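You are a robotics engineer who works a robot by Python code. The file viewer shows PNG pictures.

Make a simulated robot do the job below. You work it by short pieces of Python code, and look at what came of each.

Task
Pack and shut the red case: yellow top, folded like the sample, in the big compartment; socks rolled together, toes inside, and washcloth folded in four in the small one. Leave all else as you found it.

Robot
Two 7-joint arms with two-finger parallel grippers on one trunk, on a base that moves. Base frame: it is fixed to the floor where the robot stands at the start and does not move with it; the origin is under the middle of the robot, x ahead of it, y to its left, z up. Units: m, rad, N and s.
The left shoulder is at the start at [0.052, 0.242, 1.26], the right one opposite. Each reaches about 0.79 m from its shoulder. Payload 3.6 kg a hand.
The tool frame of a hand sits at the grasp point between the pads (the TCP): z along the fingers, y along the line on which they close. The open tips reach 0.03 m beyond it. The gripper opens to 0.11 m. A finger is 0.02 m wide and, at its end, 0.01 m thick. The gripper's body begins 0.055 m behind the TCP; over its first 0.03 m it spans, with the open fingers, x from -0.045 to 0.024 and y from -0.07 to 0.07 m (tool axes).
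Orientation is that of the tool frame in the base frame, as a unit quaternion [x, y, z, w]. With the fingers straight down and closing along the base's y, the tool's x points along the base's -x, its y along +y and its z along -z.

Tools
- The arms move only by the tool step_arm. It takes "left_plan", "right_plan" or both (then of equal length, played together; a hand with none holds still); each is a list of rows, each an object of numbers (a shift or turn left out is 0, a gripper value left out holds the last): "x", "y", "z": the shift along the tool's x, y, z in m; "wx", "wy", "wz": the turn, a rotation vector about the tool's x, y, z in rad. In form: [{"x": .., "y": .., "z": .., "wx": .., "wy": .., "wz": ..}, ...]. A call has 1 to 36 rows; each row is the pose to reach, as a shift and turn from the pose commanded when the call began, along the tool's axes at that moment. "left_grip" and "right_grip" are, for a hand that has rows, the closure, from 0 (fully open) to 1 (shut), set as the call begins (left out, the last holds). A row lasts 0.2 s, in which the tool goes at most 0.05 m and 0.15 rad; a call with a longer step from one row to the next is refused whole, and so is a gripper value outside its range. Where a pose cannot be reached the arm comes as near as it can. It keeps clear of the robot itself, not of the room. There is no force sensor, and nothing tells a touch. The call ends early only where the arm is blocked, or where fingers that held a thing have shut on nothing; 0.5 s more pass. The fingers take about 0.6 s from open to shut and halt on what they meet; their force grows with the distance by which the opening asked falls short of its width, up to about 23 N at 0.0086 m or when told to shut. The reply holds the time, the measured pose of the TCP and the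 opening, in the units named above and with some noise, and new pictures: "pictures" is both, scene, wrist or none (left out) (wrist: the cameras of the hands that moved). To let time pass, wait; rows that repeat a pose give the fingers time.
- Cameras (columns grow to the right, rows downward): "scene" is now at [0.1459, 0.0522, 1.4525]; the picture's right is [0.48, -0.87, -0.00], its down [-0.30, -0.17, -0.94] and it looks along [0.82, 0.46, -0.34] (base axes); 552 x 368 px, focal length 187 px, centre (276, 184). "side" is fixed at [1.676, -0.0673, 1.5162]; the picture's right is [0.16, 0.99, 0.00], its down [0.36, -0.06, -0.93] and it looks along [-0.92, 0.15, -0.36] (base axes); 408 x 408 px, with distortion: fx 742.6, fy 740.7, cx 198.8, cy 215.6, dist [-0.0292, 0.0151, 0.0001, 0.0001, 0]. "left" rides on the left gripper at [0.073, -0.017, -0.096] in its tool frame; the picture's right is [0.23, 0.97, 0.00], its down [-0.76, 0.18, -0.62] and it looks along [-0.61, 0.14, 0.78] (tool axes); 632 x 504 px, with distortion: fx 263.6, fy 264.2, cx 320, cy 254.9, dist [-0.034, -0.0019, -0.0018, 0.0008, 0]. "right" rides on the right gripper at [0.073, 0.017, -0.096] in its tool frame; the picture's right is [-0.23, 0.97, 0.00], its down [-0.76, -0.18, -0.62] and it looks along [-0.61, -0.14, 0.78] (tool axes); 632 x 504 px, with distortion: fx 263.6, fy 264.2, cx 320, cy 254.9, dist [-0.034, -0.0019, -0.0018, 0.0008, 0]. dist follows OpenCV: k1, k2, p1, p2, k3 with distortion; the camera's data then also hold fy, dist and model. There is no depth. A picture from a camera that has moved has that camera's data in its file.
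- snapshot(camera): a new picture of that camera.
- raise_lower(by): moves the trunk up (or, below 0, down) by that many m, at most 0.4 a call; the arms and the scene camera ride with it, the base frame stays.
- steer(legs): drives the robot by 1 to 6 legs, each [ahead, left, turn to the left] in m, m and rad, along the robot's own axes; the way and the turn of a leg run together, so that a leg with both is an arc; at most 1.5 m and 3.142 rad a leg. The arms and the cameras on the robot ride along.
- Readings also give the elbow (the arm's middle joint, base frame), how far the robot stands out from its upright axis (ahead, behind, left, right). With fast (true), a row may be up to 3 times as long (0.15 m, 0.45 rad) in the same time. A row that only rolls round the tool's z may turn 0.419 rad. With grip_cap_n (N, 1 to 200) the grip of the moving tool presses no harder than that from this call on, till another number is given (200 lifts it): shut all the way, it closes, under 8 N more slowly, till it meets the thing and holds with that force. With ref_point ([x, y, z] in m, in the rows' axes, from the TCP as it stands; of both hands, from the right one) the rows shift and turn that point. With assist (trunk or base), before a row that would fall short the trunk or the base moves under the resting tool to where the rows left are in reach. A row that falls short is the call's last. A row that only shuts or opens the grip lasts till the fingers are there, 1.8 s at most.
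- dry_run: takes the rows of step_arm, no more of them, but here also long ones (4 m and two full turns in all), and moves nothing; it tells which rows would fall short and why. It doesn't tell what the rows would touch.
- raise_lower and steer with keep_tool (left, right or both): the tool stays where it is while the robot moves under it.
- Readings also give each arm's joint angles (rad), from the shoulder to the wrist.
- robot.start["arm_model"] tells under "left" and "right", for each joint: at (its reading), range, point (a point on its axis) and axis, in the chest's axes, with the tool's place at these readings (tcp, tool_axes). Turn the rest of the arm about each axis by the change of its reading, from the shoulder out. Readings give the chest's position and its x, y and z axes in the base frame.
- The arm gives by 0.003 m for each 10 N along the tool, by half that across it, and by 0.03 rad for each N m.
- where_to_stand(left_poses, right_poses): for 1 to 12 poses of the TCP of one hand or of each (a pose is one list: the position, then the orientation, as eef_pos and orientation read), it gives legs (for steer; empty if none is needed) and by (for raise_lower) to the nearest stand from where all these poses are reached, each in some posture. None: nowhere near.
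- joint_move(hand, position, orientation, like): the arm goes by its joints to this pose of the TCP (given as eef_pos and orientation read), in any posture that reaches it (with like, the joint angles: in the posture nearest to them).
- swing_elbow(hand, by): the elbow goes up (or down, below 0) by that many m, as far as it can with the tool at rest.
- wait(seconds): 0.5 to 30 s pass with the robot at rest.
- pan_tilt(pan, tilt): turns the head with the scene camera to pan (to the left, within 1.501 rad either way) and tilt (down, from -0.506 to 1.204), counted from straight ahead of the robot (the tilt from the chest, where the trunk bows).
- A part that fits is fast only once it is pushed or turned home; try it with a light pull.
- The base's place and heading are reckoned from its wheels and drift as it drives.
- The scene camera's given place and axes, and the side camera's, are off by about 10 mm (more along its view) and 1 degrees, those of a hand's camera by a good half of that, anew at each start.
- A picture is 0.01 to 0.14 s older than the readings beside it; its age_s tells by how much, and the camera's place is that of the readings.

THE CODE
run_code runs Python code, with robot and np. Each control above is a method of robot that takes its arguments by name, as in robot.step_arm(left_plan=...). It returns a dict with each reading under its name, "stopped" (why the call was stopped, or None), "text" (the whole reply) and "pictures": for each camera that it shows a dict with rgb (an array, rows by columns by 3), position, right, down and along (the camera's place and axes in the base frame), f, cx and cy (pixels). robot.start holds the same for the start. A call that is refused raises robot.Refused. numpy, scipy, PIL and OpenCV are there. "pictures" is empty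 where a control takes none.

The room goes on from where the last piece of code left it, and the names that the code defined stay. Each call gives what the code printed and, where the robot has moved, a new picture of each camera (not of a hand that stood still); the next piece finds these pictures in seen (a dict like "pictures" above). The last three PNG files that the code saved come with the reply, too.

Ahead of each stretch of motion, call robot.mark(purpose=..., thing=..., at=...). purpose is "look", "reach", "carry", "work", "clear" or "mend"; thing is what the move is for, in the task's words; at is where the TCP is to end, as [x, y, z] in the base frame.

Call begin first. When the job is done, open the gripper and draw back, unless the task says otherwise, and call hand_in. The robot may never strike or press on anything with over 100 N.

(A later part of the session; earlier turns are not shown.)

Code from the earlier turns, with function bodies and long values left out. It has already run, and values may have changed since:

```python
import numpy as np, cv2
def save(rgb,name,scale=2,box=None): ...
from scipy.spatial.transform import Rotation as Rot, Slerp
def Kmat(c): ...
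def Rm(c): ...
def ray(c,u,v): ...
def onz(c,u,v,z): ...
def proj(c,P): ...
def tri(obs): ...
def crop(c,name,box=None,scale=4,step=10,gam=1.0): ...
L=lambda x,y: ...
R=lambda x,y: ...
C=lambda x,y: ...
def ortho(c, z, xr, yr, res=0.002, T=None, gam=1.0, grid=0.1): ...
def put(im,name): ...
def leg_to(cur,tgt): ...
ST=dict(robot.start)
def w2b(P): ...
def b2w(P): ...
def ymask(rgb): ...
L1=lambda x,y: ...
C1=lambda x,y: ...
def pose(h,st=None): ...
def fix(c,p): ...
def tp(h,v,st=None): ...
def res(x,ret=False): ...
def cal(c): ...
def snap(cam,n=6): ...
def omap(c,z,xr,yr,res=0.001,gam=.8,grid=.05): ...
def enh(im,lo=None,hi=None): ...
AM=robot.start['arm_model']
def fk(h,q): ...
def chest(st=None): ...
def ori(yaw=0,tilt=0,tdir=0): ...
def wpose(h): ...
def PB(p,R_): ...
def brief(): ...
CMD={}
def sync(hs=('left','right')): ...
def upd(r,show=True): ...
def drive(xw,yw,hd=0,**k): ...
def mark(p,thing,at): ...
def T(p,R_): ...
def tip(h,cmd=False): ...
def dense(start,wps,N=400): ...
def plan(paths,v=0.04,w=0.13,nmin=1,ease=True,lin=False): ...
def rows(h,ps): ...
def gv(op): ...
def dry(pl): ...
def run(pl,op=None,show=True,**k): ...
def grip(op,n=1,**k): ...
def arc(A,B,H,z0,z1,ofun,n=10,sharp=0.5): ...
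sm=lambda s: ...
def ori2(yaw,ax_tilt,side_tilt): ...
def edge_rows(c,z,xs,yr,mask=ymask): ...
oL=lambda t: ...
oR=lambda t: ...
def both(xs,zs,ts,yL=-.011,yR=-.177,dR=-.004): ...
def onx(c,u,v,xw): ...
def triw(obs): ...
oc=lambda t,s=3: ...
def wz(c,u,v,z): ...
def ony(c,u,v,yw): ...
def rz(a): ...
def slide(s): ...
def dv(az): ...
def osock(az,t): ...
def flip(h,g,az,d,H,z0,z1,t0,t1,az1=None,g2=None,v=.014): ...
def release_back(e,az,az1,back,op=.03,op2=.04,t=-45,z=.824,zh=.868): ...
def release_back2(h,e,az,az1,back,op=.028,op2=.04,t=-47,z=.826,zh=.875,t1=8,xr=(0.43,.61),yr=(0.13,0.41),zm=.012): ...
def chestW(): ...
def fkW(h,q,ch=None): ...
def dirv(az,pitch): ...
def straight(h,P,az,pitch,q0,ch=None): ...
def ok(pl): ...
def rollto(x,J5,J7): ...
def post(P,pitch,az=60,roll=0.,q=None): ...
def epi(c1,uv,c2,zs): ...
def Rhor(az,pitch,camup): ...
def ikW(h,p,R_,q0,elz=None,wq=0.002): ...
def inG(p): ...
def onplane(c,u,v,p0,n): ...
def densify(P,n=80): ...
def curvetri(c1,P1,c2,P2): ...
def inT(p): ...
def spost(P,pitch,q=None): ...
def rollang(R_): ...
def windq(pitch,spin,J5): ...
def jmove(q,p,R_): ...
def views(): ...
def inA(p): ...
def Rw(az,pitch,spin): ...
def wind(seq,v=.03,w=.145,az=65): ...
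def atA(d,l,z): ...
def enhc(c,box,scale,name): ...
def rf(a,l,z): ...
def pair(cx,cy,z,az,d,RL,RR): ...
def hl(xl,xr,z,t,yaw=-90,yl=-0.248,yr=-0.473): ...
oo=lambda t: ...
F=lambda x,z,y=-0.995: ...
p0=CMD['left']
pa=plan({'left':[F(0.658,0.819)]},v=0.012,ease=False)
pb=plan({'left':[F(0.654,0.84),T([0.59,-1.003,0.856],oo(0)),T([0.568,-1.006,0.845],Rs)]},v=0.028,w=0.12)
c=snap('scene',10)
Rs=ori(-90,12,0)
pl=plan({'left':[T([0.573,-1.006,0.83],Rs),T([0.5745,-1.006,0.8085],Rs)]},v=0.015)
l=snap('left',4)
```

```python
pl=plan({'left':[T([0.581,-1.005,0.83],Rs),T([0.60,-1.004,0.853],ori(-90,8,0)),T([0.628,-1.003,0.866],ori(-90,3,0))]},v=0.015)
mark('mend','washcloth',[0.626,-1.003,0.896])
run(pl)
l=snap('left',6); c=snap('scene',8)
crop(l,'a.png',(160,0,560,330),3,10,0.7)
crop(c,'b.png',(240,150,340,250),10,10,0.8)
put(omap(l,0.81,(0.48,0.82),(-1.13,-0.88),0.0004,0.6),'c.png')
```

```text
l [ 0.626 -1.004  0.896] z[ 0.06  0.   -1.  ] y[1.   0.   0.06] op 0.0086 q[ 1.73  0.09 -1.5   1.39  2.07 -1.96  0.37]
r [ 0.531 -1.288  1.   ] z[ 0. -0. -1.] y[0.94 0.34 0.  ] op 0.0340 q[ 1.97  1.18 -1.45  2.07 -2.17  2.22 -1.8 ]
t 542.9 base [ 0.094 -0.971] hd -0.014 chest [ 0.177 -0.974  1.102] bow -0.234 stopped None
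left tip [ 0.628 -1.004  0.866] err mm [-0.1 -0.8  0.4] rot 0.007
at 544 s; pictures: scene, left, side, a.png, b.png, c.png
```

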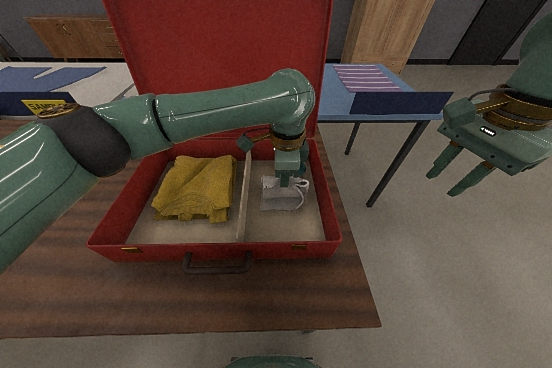

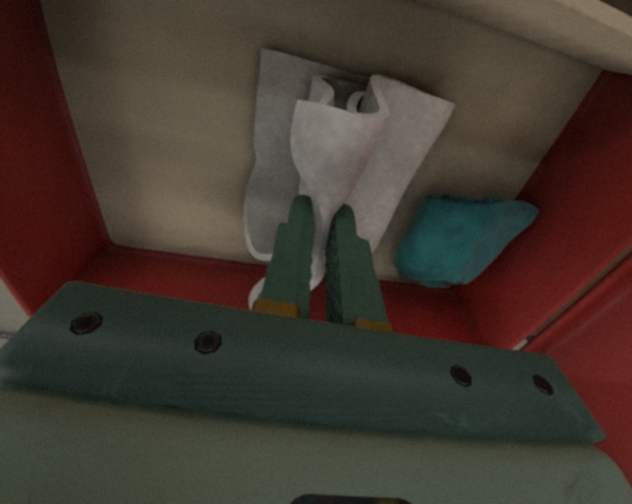

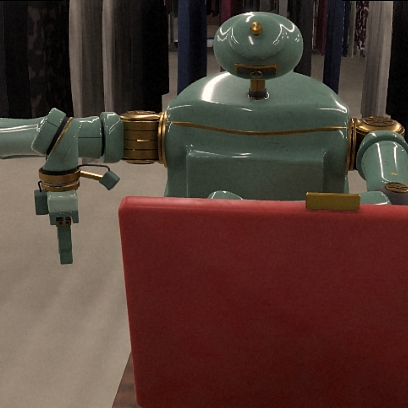

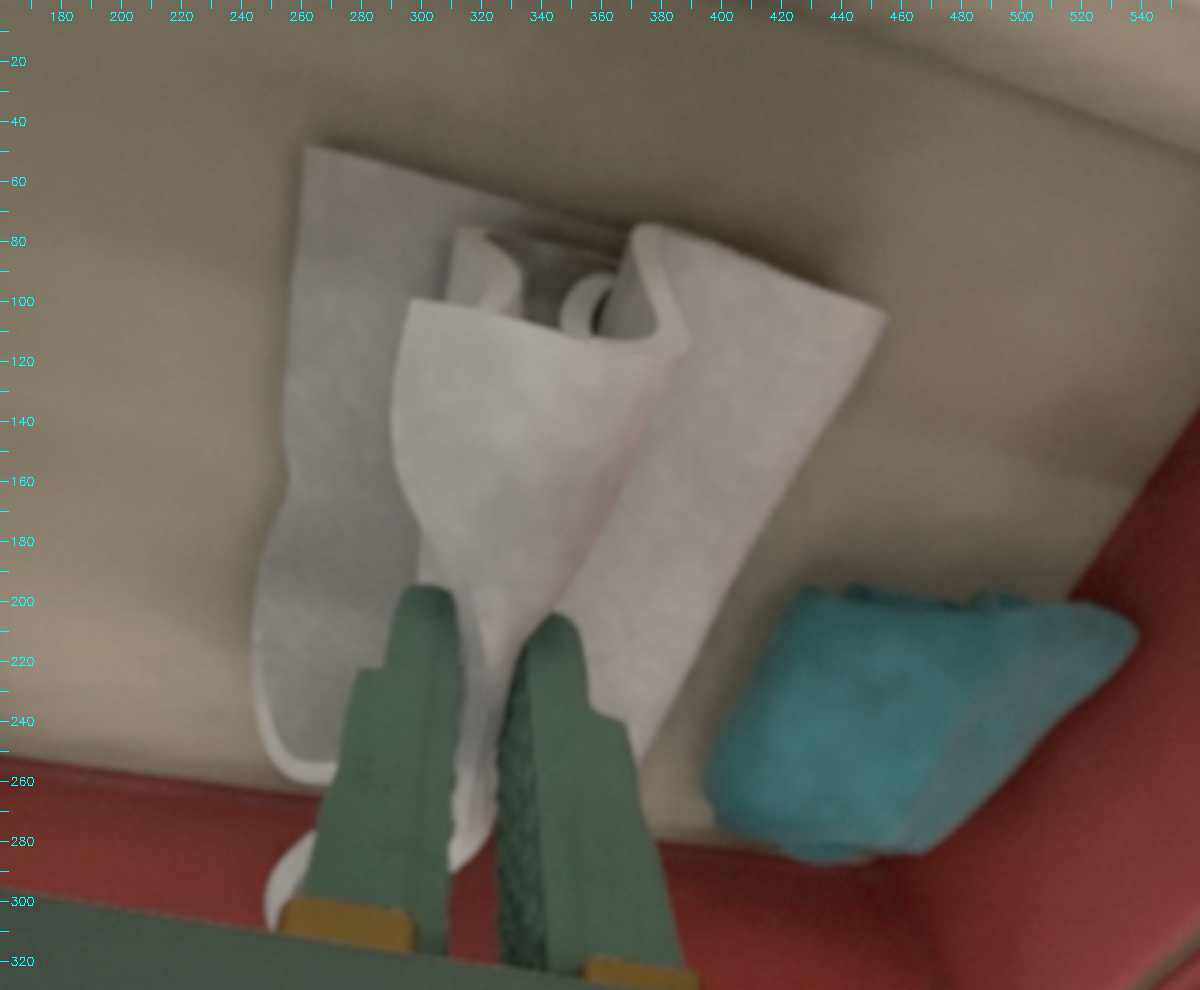

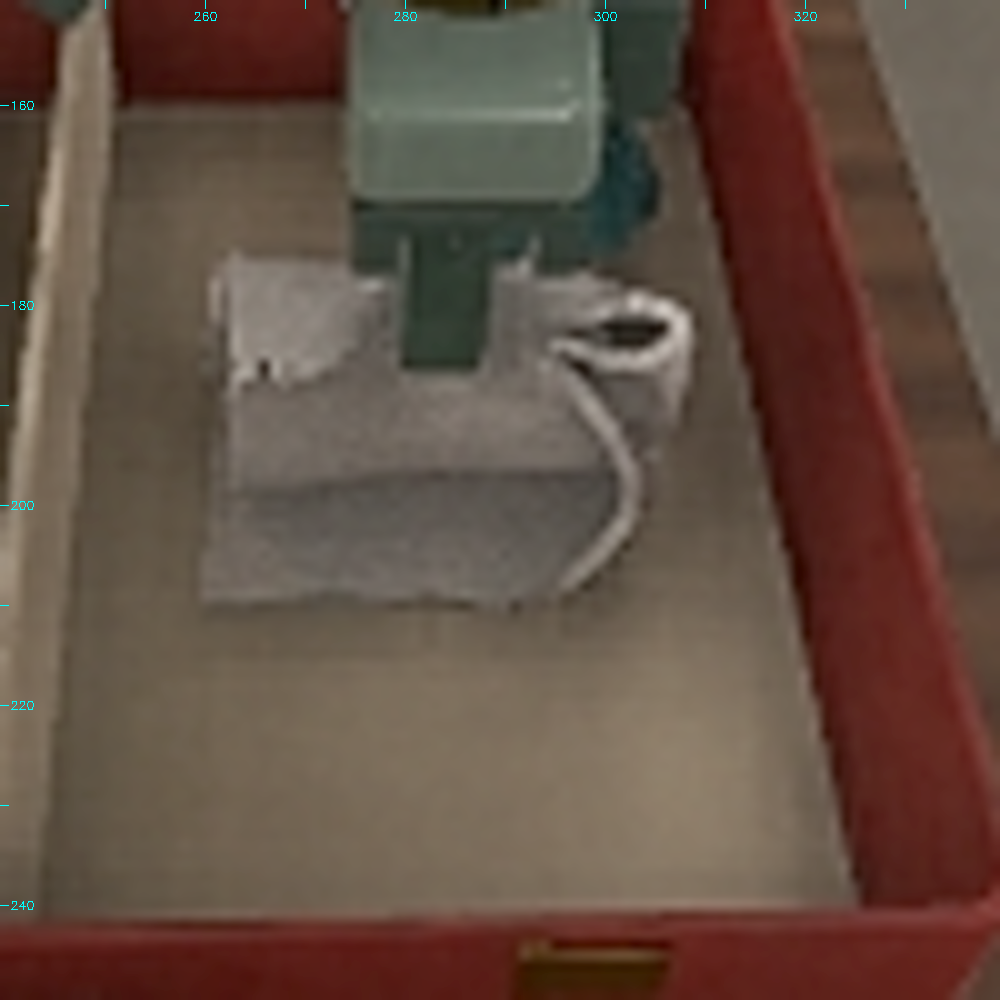

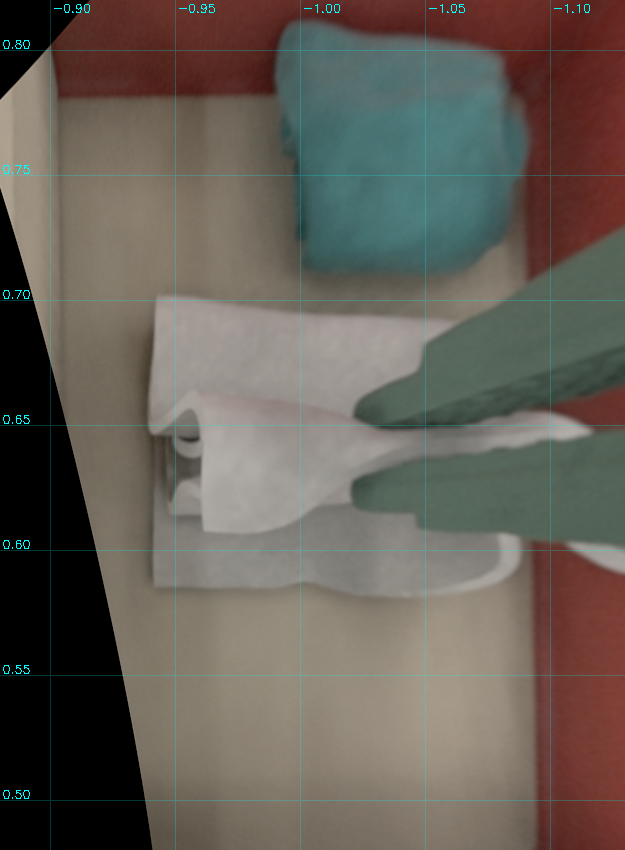

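```python
mark('mend','washcloth',[0.626,-1.003,0.896])
grip({'left':0.0155},show=False)
print(ST['left_opening'])
l=snap('left',2); c=snap('scene',4)
crop(l,'a.png',(160,0,560,330),3,10,0.7)
crop(c,'b.png',(240,150,340,250),10,10,0.8)
```

```text
0.0158
at 545 s; pictures: scene, left, side, a.png, b.png
```

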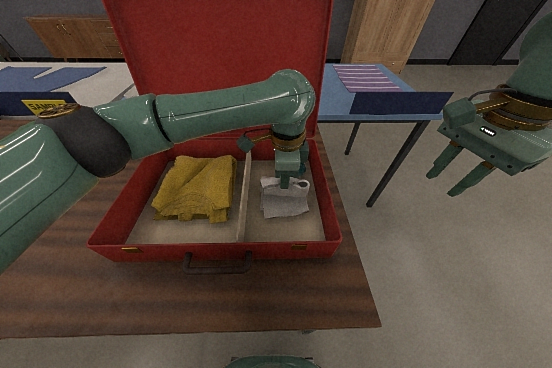

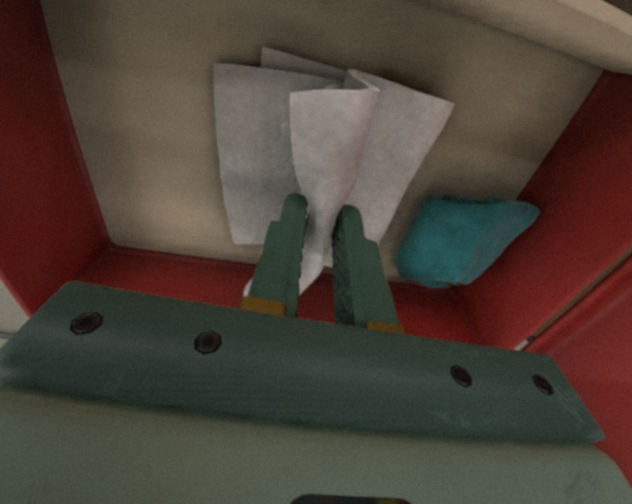

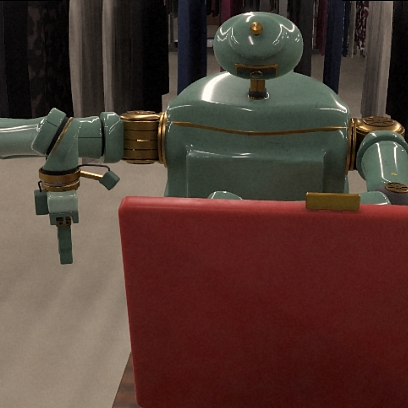

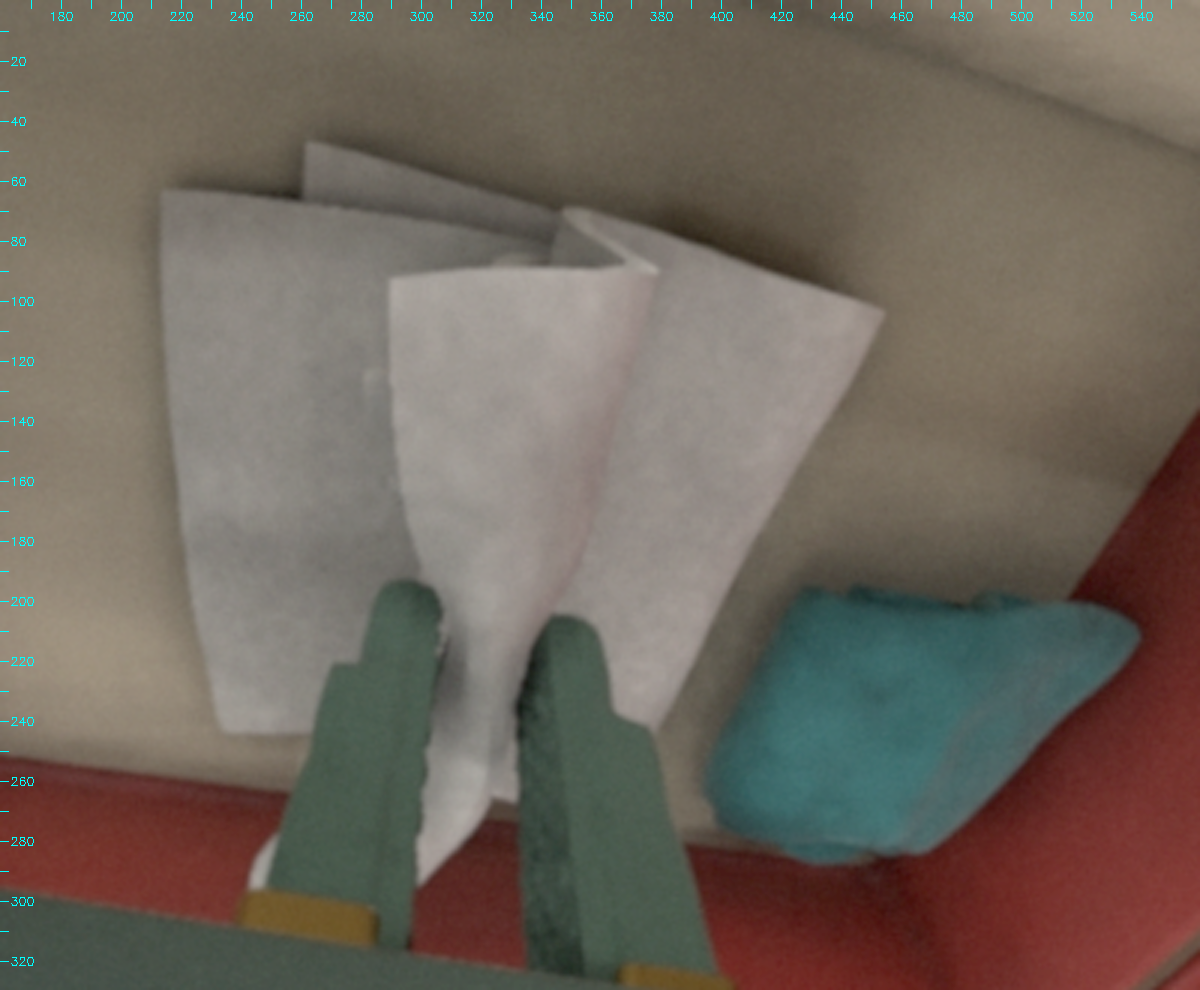

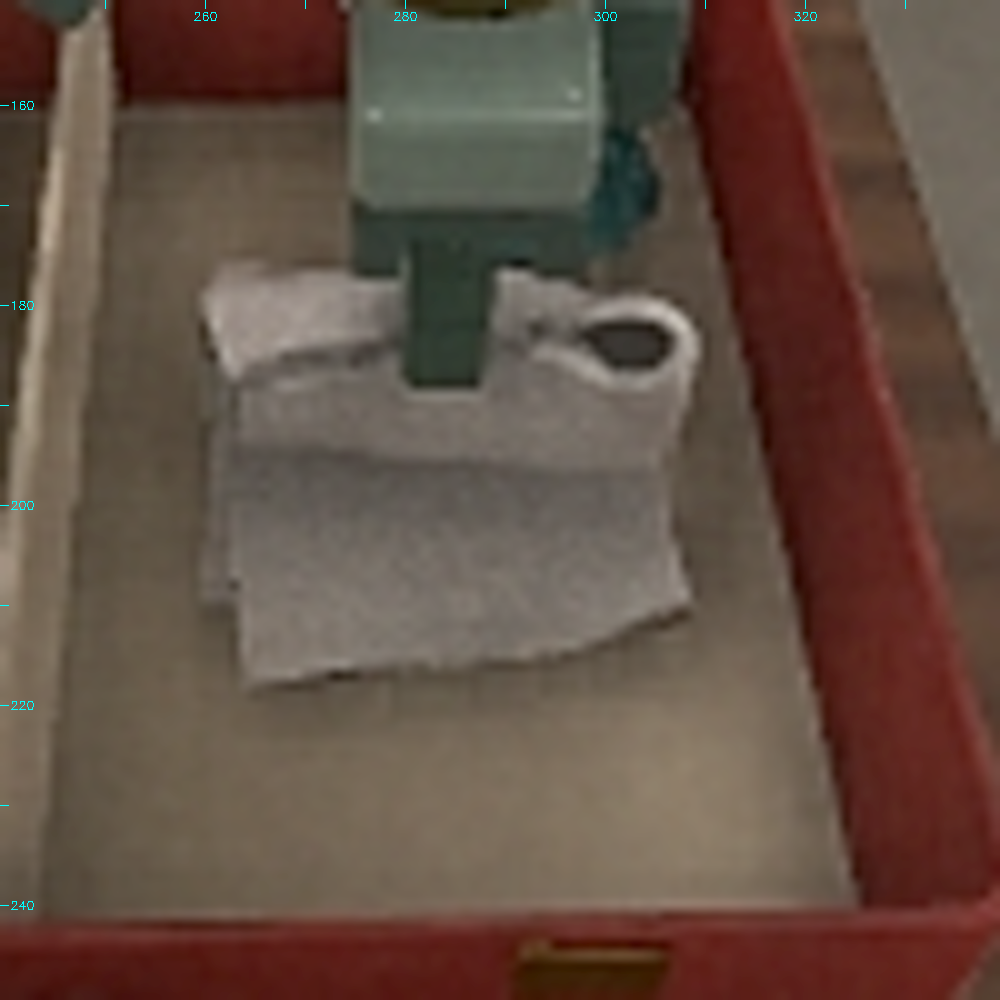

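```python
pl=plan({'left':[T([0.613,-1.003,0.856],ori(-90,3,0)),T([0.601,-1.003,0.84],ori(-90,3,0))]},v=0.011)
pl['left']=[CMD['left']]*1+pl['left']
mark('mend','washcloth',[0.60,-1.003,0.87])
run(pl,{'left':0.0})
l=snap('left',4); c=snap('scene',6)
crop(l,'a.png',(160,0,560,330),3,10,0.7)
crop(c,'b.png',(240,150,340,250),10,10,0.8)
```

```text
l [ 0.6   -1.003  0.87 ] z[ 0.05  0.   -1.  ] y[1.   0.   0.05] op 0.0088 q[ 1.68  0.12 -1.53  1.5   2.02 -1.92  0.44]
r [ 0.531 -1.288  1.   ] z[ 0. -0. -1.] y[0.94 0.34 0.  ] op 0.0340 q[ 1.97  1.18 -1.45  2.07 -2.17  2.22 -1.8 ]
t 551.3 base [ 0.094 -0.971] hd -0.014 chest [ 0.177 -0.973  1.102] bow -0.234 stopped None
left tip [ 0.601 -1.003  0.84 ] err mm [ 0.1 -0.1 -0.3] rot 0.004
at 551 s; pictures: scene, left, side, a.png, b.png
```

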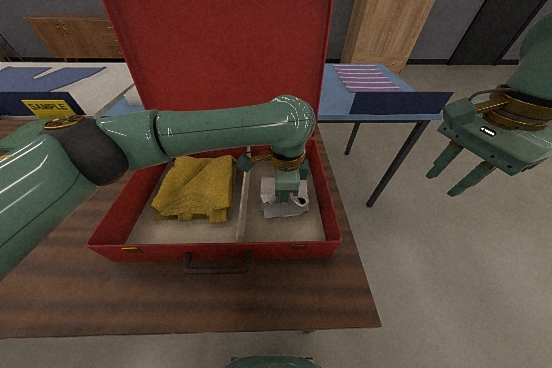

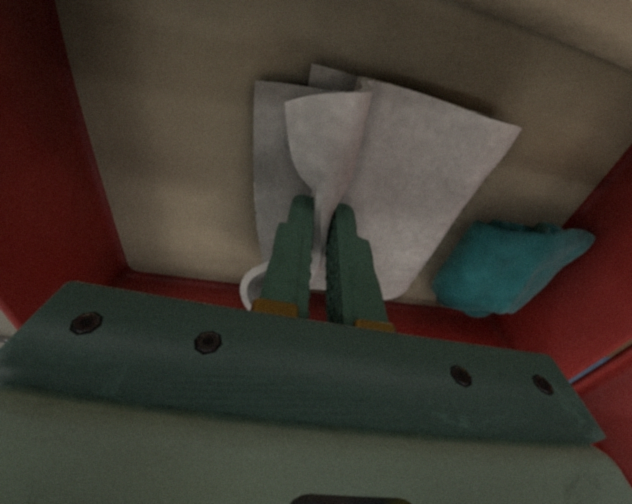

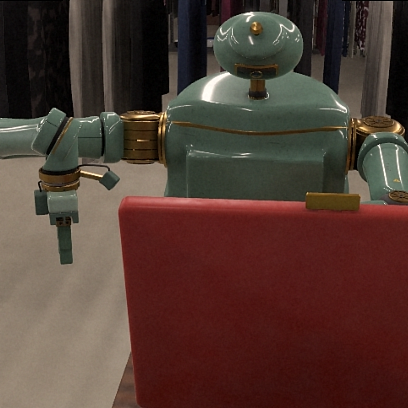

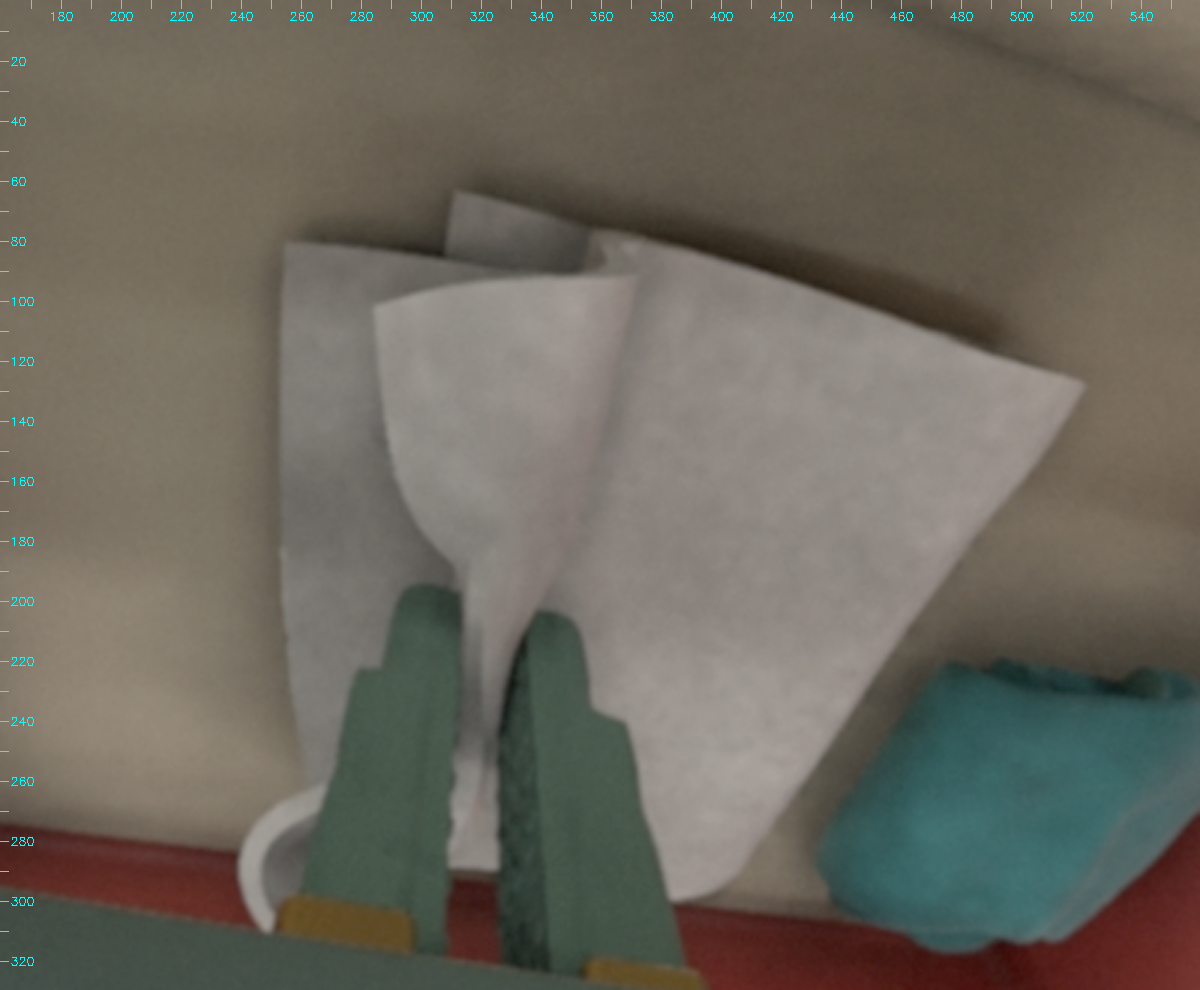

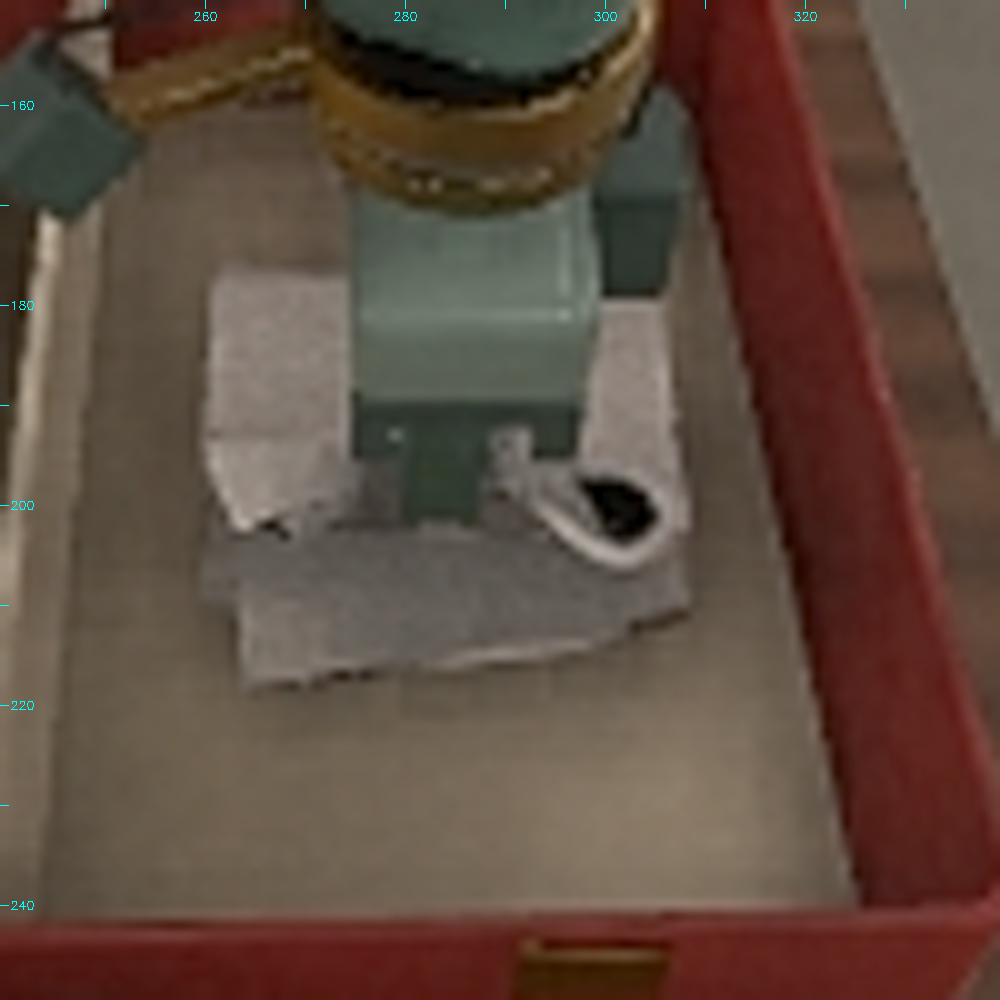

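```python
print('fold',triw([(l,521,127),(c,261,176.5)]))
print('L4',triw([(l,311,63),(c,259.7,209.7)]),wz(l,311,63,0.809))
print('L3',triw([(l,255,80),(c,264.3,218)]),wz(l,255,80,0.809))
print('L1',triw([(l,284,102),(c,264,202)]))
print('spine end',wz(c,308.5,210,0.81))
```

```text
fold (array([ 0.706, -0.943,  0.805]), [array([-0.4, -0.8]), array([ 0.1, -0.1])])
L4 (array([ 0.585, -0.943,  0.803]), [array([-0. ,  3.5]), array([-0.5,  0.1])]) [ 0.585 -0.941  0.809]
L3 (array([ 0.56 , -0.956,  0.803]), [array([0.4, 3.8]), array([-0.6,  0.2])]) [ 0.56  -0.954  0.809]
L1 (array([ 0.578, -0.956,  0.848]), [array([0.8, 6.5]), array([-0.8,  0.3])])
spine end [ 0.58  -1.073  0.81 ]
at 551 s; pictures: none, as the robot has not moved
```

```python
pl=plan({'left':[T([0.601,-1.003,0.85],ori(-90,3,0)),T([0.60,-0.995,0.89],ori(-90,2,0)),T([0.59,-0.93,0.915],ori(-90,0,0))]},v=0.03)
pl['left']=[CMD['left']]*2+pl['left']
mark('clear','washcloth',[0.59,-0.93,0.945])
run(pl,{'left':0.07})
c=snap('scene',12); l=snap('left',10)
crop(c,'a.png',(240,150,340,250),10,10,0.8)
crop(l,'b.png',(200,110,520,320),4,10,0.7)
put(omap(c,0.815,(0.48,0.82),(-1.13,-0.88),0.0004),'c.png')
```

```text
l [ 0.59  -0.93   0.945] z[ 0. -0. -1.] y[1. 0. 0.] op 0.0703 q[ 1.84  0.35 -1.48  1.7   2.3  -2.04  0.48]
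r [ 0.531 -1.288  1.   ] z[ 0.  0. -1.] y[0.94 0.34 0.  ] op 0.0340 q[ 1.98  1.18 -1.44  2.07 -2.17  2.23 -1.8 ]
t 553.9 base [ 0.094 -0.971] hd -0.014 chest [ 0.178 -0.974  1.101] bow -0.236 stopped None
left tip [ 0.59  -0.93   0.915] err mm [-0.   0.   0.4] rot 0.004
at 554 s; pictures: scene, left, side, a.png, b.png, c.png
```

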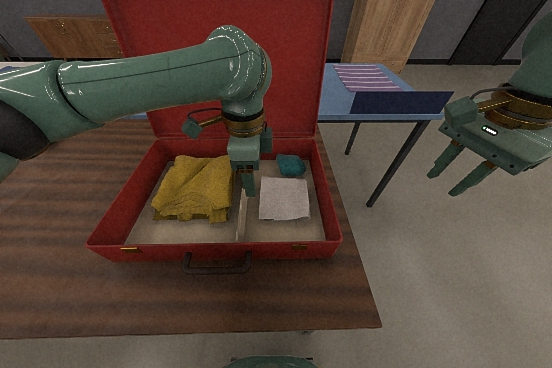

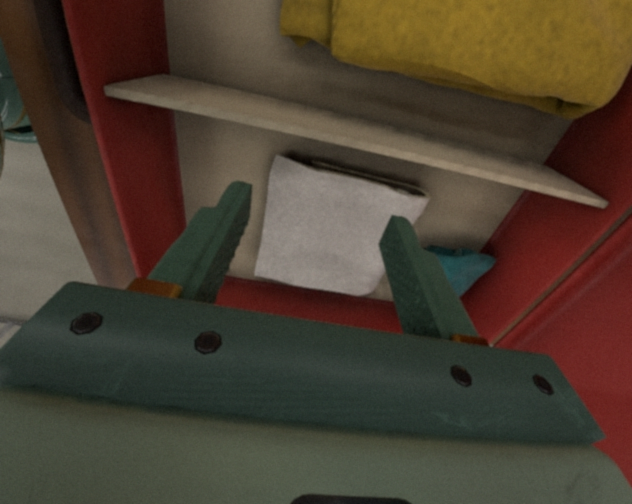

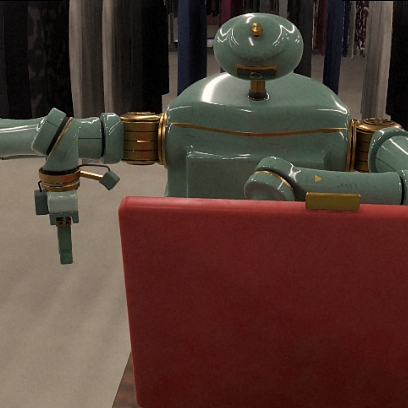

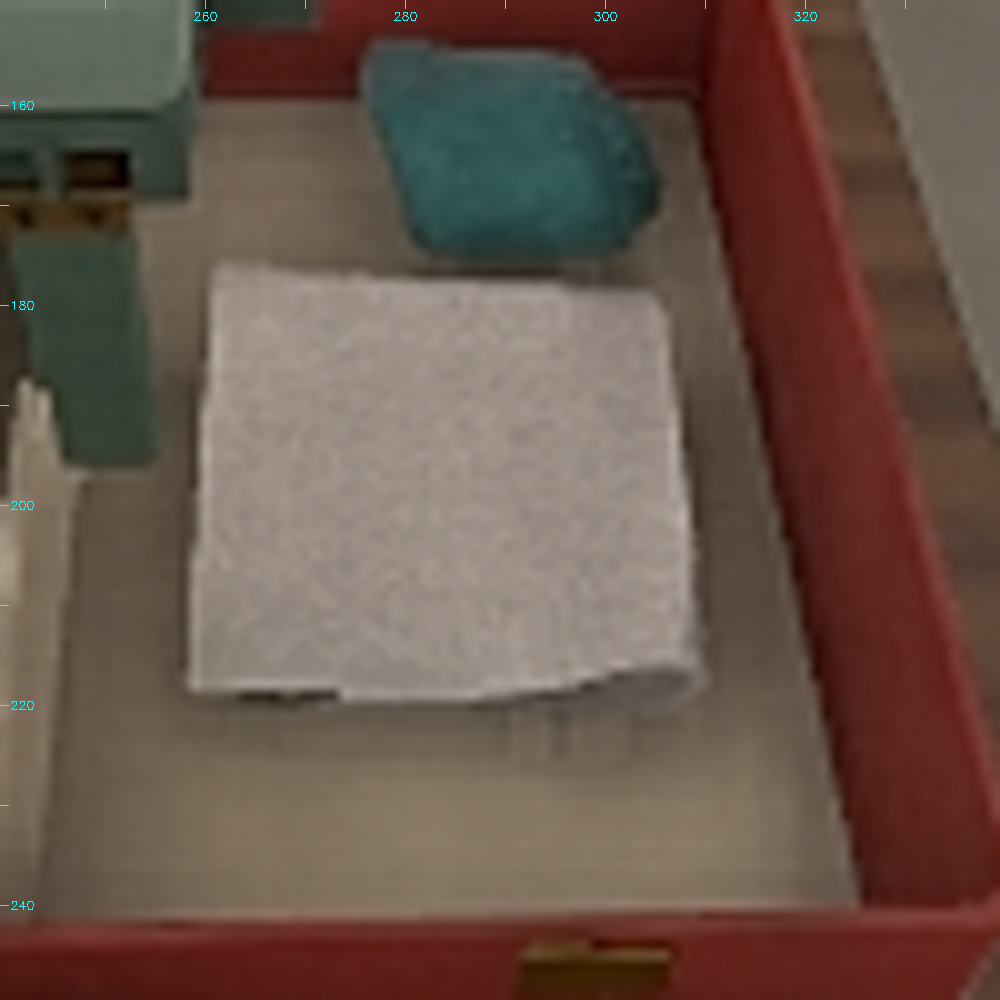

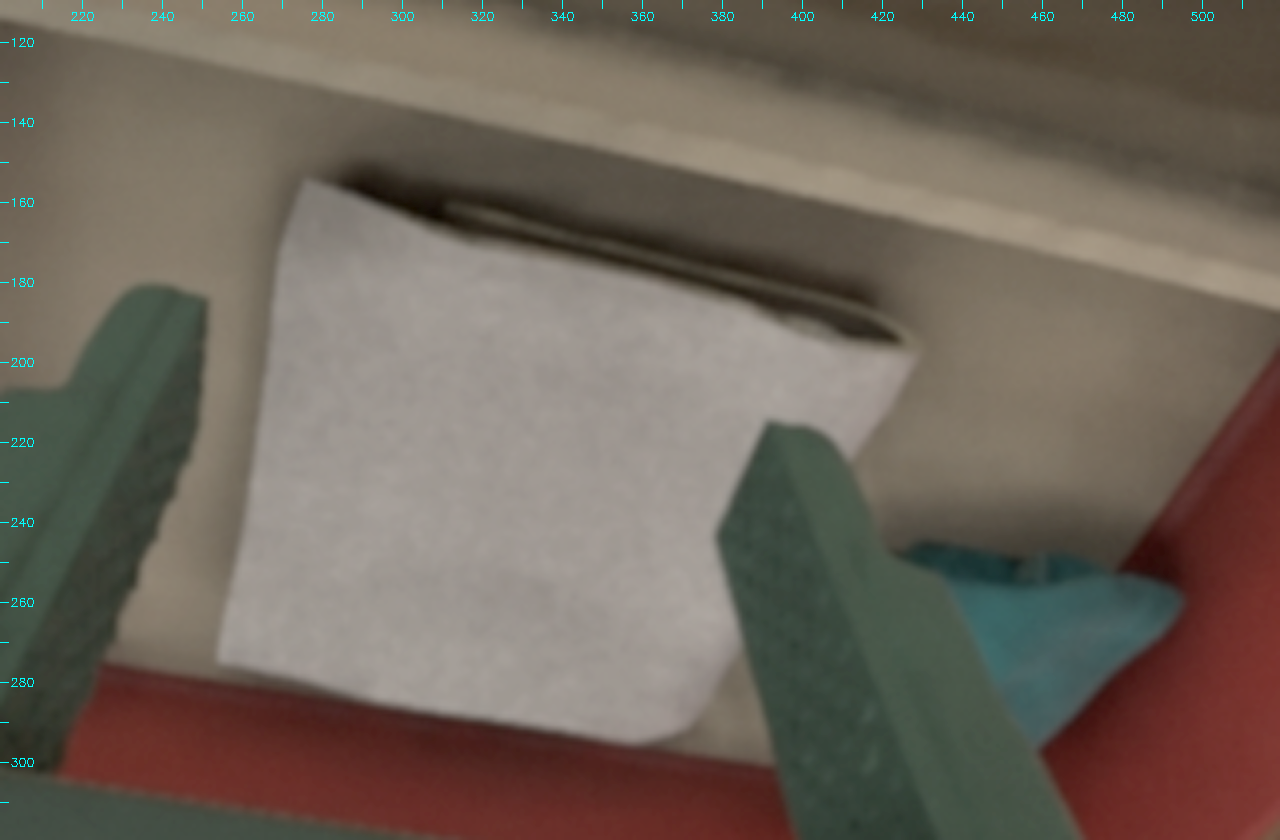

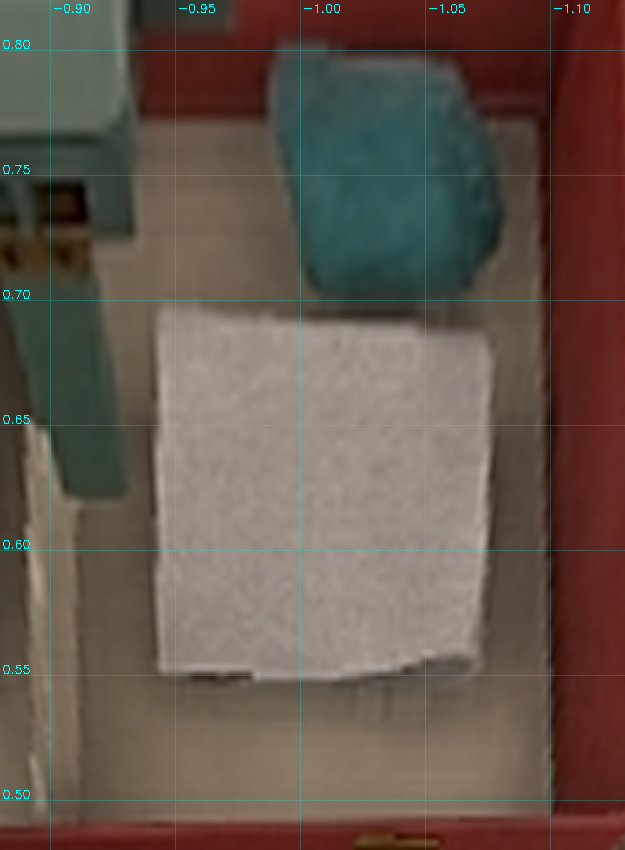

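```python
s=snap('side',8)
crop(c,'a.png',(280,0,360,150),7,10,0.8)
crop(s,'b.png',(100,170,408,408),4,20,0.8)
crop(l,'c.png',(440,100,632,440),3,10,0.6)
print(AM['right']['range'])
```

```text
[[-1.15192, 2.96706], [-0.40143, 2.56563], [-2.56563, 2.56563], [0.03491, 2.51327], [-2.86234, 2.86234], [-2.86234, 2.86234], [-3.00197, 3.00197]]
at 554 s; pictures: a.png, b.png, c.png
```

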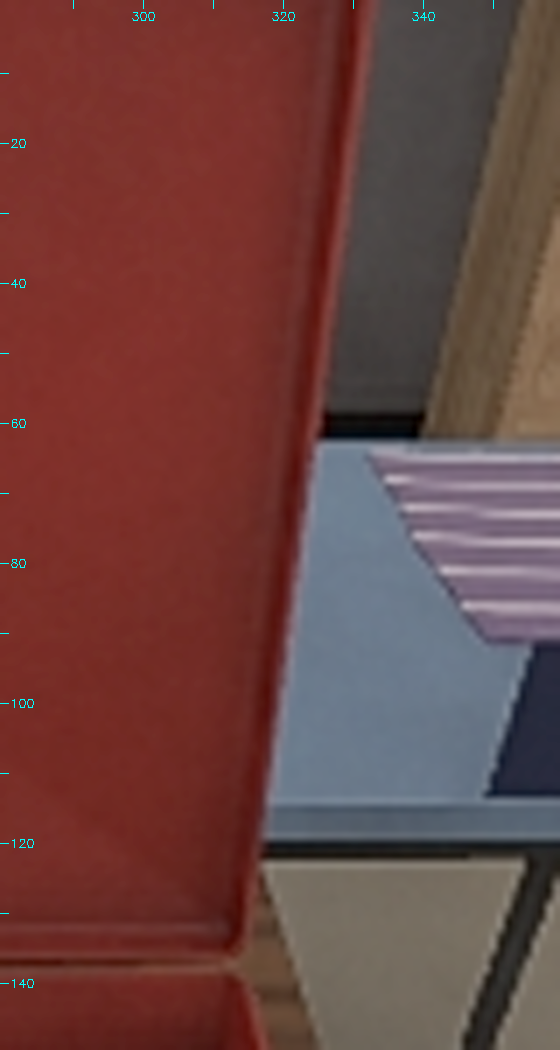

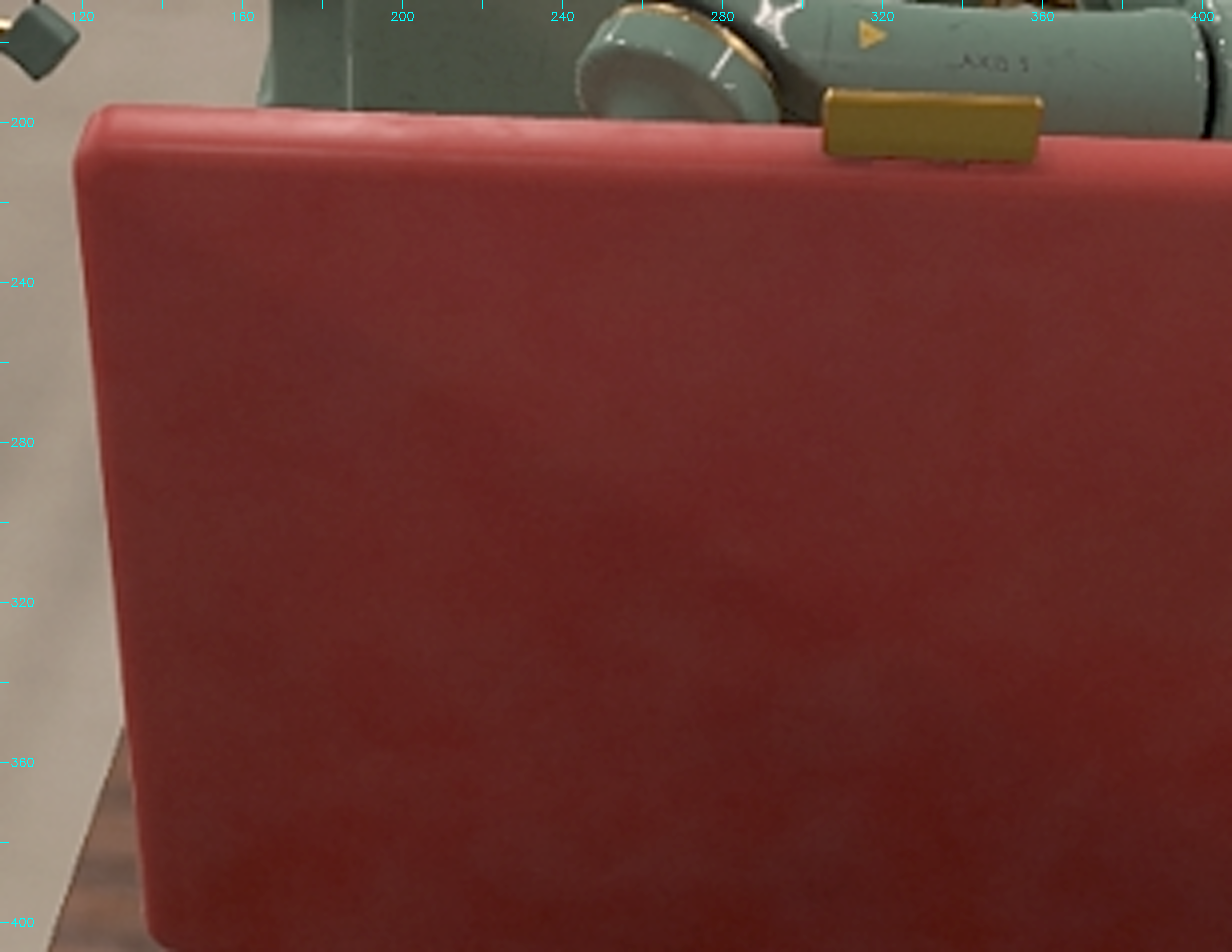

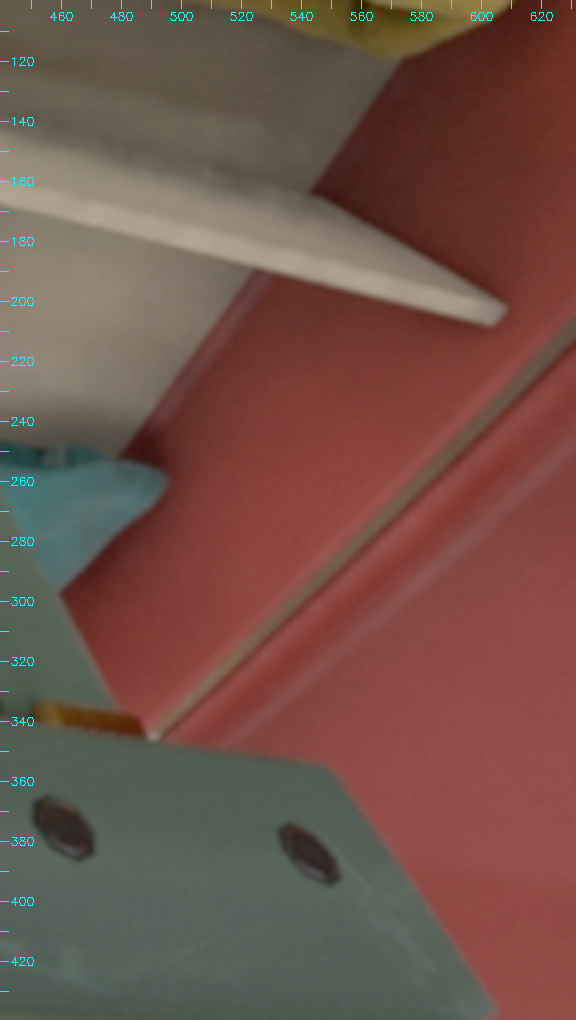

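```python
for y in (-1.112,-1.117):
    a=ony(c,314.3,135,y); b=ony(c,332.8,1,y); m=ony(c,325,62,y); print(y,a,m,b,np.degrees(np.arctan2(b[2]-a[2],b[0]-a[0])))
print('rim',wz(c,313,138.5,0.875),wz(c,341,240,0.875),wz(c,87,245,0.875),wz(c,157,139,0.875))
for x in (0.86,0.88,0.90,0.92): print(x,onx(s,124,196,x),onx(s,118,210,x),onx(s,305,191,x),onx(s,360,194,x))
for x in (0.81,0.83): print(x,onx(s,137,402,x))
```

```text
-1.112 [ 0.825 -1.112  0.873] [ 0.857 -1.112  1.069] [ 0.887 -1.112  1.178] 78.61327668076414
-1.117 [ 0.845 -1.117  0.86 ] [ 0.878 -1.117  1.063] [ 0.909 -1.117  1.177] 78.61327668076417
rim [ 0.803 -1.105  0.875] [ 0.467 -1.113  0.875] [ 0.458 -0.629  0.875] [ 0.797 -0.62   0.875]
0.86 [ 0.86  -1.119  1.222] [ 0.86  -1.127  1.204] [ 0.86  -0.909  1.235] [ 0.86  -0.847  1.234]
0.88 [ 0.88  -1.115  1.229] [ 0.88  -1.123  1.212] [ 0.88  -0.91   1.242] [ 0.88  -0.849  1.241]
0.9 [ 0.9   -1.111  1.237] [ 0.9   -1.118  1.22 ] [ 0.9   -0.911  1.249] [ 0.9   -0.852  1.248]
0.92 [ 0.92  -1.107  1.244] [ 0.92  -1.114  1.227] [ 0.92  -0.912  1.256] [ 0.92  -0.854  1.255]
0.81 [ 0.81  -1.122  0.898]
0.83 [ 0.83  -1.118  0.912]
at 554 s; pictures: none, as the robot has not moved
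```

```python
HX,HZ=0.803,0.877
def lidR(phi,psi):
    f=np.radians(phi); u=np.array([-np.cos(f),0,np.sin(f)]); n=np.array([np.sin(f),0,np.cos(f)])
    return Rot.from_euler('z',-psi,degrees=True)*Rot.from_matrix(np.c_[u,n,[0,1,0]])
def lidP(phi,r,t,y):
    f=np.radians(phi); return np.array([HX-r*np.cos(f)+t*np.sin(f),y,HZ+r*np.sin(f)+t*np.cos(f)])
def LP(phi,psi,r=0.24,t=0.014,y=-1.118,back=0.0):
    R_=lidR(phi,psi); return (lidP(phi,r,t,y)-R_.apply([0,0,back]),R_)
q=np.array(ST['right_joint angles'])
for psi0 in (20,28,35):
    q=np.array(ST['right_joint angles']); print('psi',psi0)
    for phi,psi,b in [(101.4,psi0,0.07),(101.4,psi0,0),(85,psi0*.8,0),(70,psi0*.6,0),(45,psi0*.4,0),(20,8,0),(4,5,0)]:
        p,R_=LP(phi,psi,back=b); q,e,er,el=ikW('right',p,R_,q); print(phi,np.round(q,2),'%.3f %.3f'%(e,er),el)
```

```text
psi 20
101.4 [ 1.66  0.37 -0.64  0.42 -1.39  1.59 -1.64] 0.000 0.000 [ 0.492 -1.313  1.076]
101.4 [ 1.76  0.18 -0.66  0.19 -1.37  1.51 -1.71] 0.004 0.018 [ 0.505 -1.257  1.103]
85 [ 1.45  0.44 -0.59  0.99 -1.38  1.34 -1.57] 0.000 0.000 [ 0.474 -1.335  1.018]
70 [ 1.28  0.55 -0.52  1.33 -1.36  1.3  -1.69] 0.000 0.000 [ 0.443 -1.368  0.98 ]
45 [ 0.95  0.67 -0.39  1.73 -1.34  1.24 -2.07] 0.000 0.000 [ 0.378 -1.402  0.923]
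20 [ 0.59  0.7  -0.28  1.92 -1.34  1.19 -2.63] 0.000 0.000 [ 0.303 -1.41   0.876]
4 [ 0.42  0.55 -0.16  1.91 -1.57  1.38 -2.97] 0.008 0.080 [ 0.271 -1.375  0.837]
psi 28
101.4 [ 1.44  0.48 -0.52  0.92 -1.44  1.24 -1.25] 0.000 0.000 [ 0.468 -1.348  1.018]
101.4 [ 1.55  0.3  -0.55  0.69 -1.46  1.2  -1.33] 0.000 0.000 [ 0.493 -1.294  1.043]
85 [ 1.37  0.46 -0.53  1.15 -1.47  1.18 -1.38] 0.000 0.000 [ 0.464 -1.342  0.998]
70 [ 1.23  0.56 -0.48  1.43 -1.43  1.2  -1.57] 0.000 0.000 [ 0.435 -1.371  0.969]
45 [ 0.91  0.66 -0.36  1.78 -1.39  1.19 -1.99] 0.000 0.000 [ 0.372 -1.401  0.916]
20 [ 0.58  0.68 -0.27  1.92 -1.37  1.21 -2.63] 0.000 0.000 [ 0.303 -1.407  0.873]
4 [ 0.42  0.55 -0.16  1.91 -1.57  1.38 -2.97] 0.008 0.080 [ 0.271 -1.375  0.837]
psi 35
101.4 [ 1.32  0.5  -0.44  1.17 -1.58  1.06 -0.99] 0.000 0.000 [ 0.453 -1.357  0.989]
101.4 [ 1.44  0.32 -0.49  0.92 -1.6   1.02 -1.08] 0.000 0.000 [ 0.484 -1.304  1.013]
85 [ 1.31  0.46 -0.48  1.27 -1.58  1.07 -1.22] 0.000 0.000 [ 0.457 -1.344  0.983]
70 [ 1.18  0.55 -0.44  1.51 -1.52  1.13 -1.46] 0.000 0.000 [ 0.43  -1.371  0.958]
45 [ 0.88  0.65 -0.32  1.83 -1.45  1.15 -1.93] 0.000 0.000 [ 0.367 -1.399  0.91 ]
20 [ 0.58  0.66 -0.25  1.92 -1.39  1.23 -2.63] 0.000 0.000 [ 0.303 -1.403  0.869]
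4 [ 0.42  0.55 -0.16  1.91 -1.57  1.38 -2.97] 0.008 0.080 [ 0.271 -1.375  0.837]
at 554 s; pictures: none, as the robot has not moved
```

```python
print(b2w(ST['right_elbow']))
def lidpath(psis,phis=(101.4,90,75,60,45,30,15,4)):
    return [LP(p_,s_) for p_,s_ in zip(phis,psis)]
def longdry(h,wps):
    r=robot.dry_run(**{h+'_plan':rows(h,wps)}); print(r['text'][:500])
for psis in ([30,27,23,19,15,12,9,6],[30,28,26,25,25,25,25,25]):
    pre=LP(101.4,30,back=0.07)
    mid=(np.array([0.66,-1.25,1.05]),Slerp([0,1],Rot.concatenate([CMD['right'][1],pre[1]]))(0.55))
    longdry('right',[mid,pre]+lidpath(psis))
```

```text
[ 0.337 -1.494  1.124]
right hand would fall short: row 10 (row 10: joint 7 at its end (1 is at the shoulder); short by 0.012 m and 0.052 rad; another posture of the arm reaches the last pose; with assist the robot looks for a place from which the rows are in reach)
every row is in reach
at 554 s; pictures: scene, side
```

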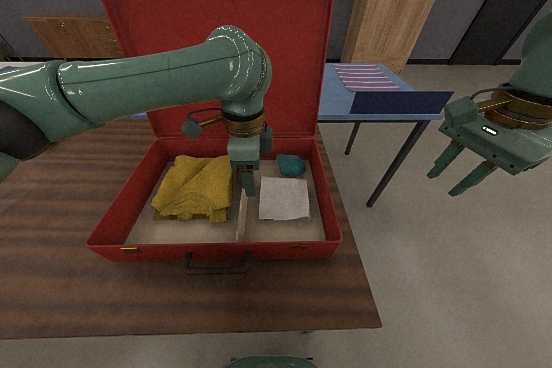

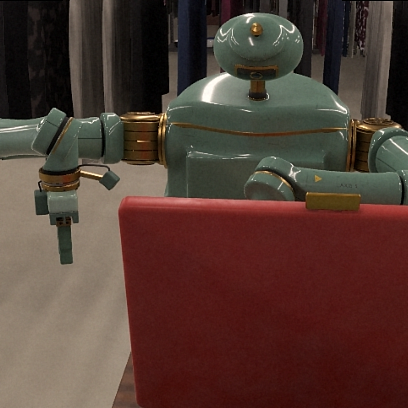

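```python
pre=LP(101.4,30,t=0.006,y=-1.106,back=0.075)
mid=(np.array([0.67,-1.25,1.055]),Slerp([0,1],Rot.concatenate([CMD['right'][1],pre[1]]))(0.55))
pl=plan({'right':[mid,pre],'left':[T([0.55,-0.72,0.95],ori(-88)),T([0.52,-0.50,0.96],ori(-85))]},v=0.04,w=0.13)
r=robot.dry_run(**{h+'_plan':rows(h,ps) for h,ps in pl.items()}); print(len(pl['left']),r['text'][:300])
if 'every row' in r['text']:
    mark('reach','lid of the red case',pre[0])
    run(pl,{'right':0.07})
    print(b2w(ST['right_elbow']))
    c=snap('scene',6); r_=snap('right',6); l=snap('left',4); s=snap('side',4)
    crop(r_,'a.png',None,2,20,0.8); crop(c,'b.png',None,2,20,0.9)
```

```text
16 every row is in reach
l [ 0.52  -0.5    0.991] z[ 0. -0. -1.] y[1.   0.09 0.  ] op 0.0703 q[ 1.83  1.5  -1.33  1.86  2.5  -2.31 -0.26]
r [ 0.819 -1.172  1.111] z[0.5  0.87 0.  ] y[ 0.85 -0.49 -0.2 ] op 0.0701 q[ 1.44  0.6  -0.73  1.1  -1.2   1.02 -1.14]
t 557.6 base [ 0.094 -0.971] hd -0.014 chest [ 0.177 -0.973  1.102] bow -0.235 stopped None
right tip [ 0.834 -1.146  1.111] err mm [-0.3 -0.6  0.1] rot 0.008
left tip [ 0.52  -0.5    0.961] err mm [ 0.1 -0.1  1. ] rot 0.003
[ 0.451 -1.378  1.022]
at 558 s; pictures: scene, right, left, side, a.png, b.png
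```

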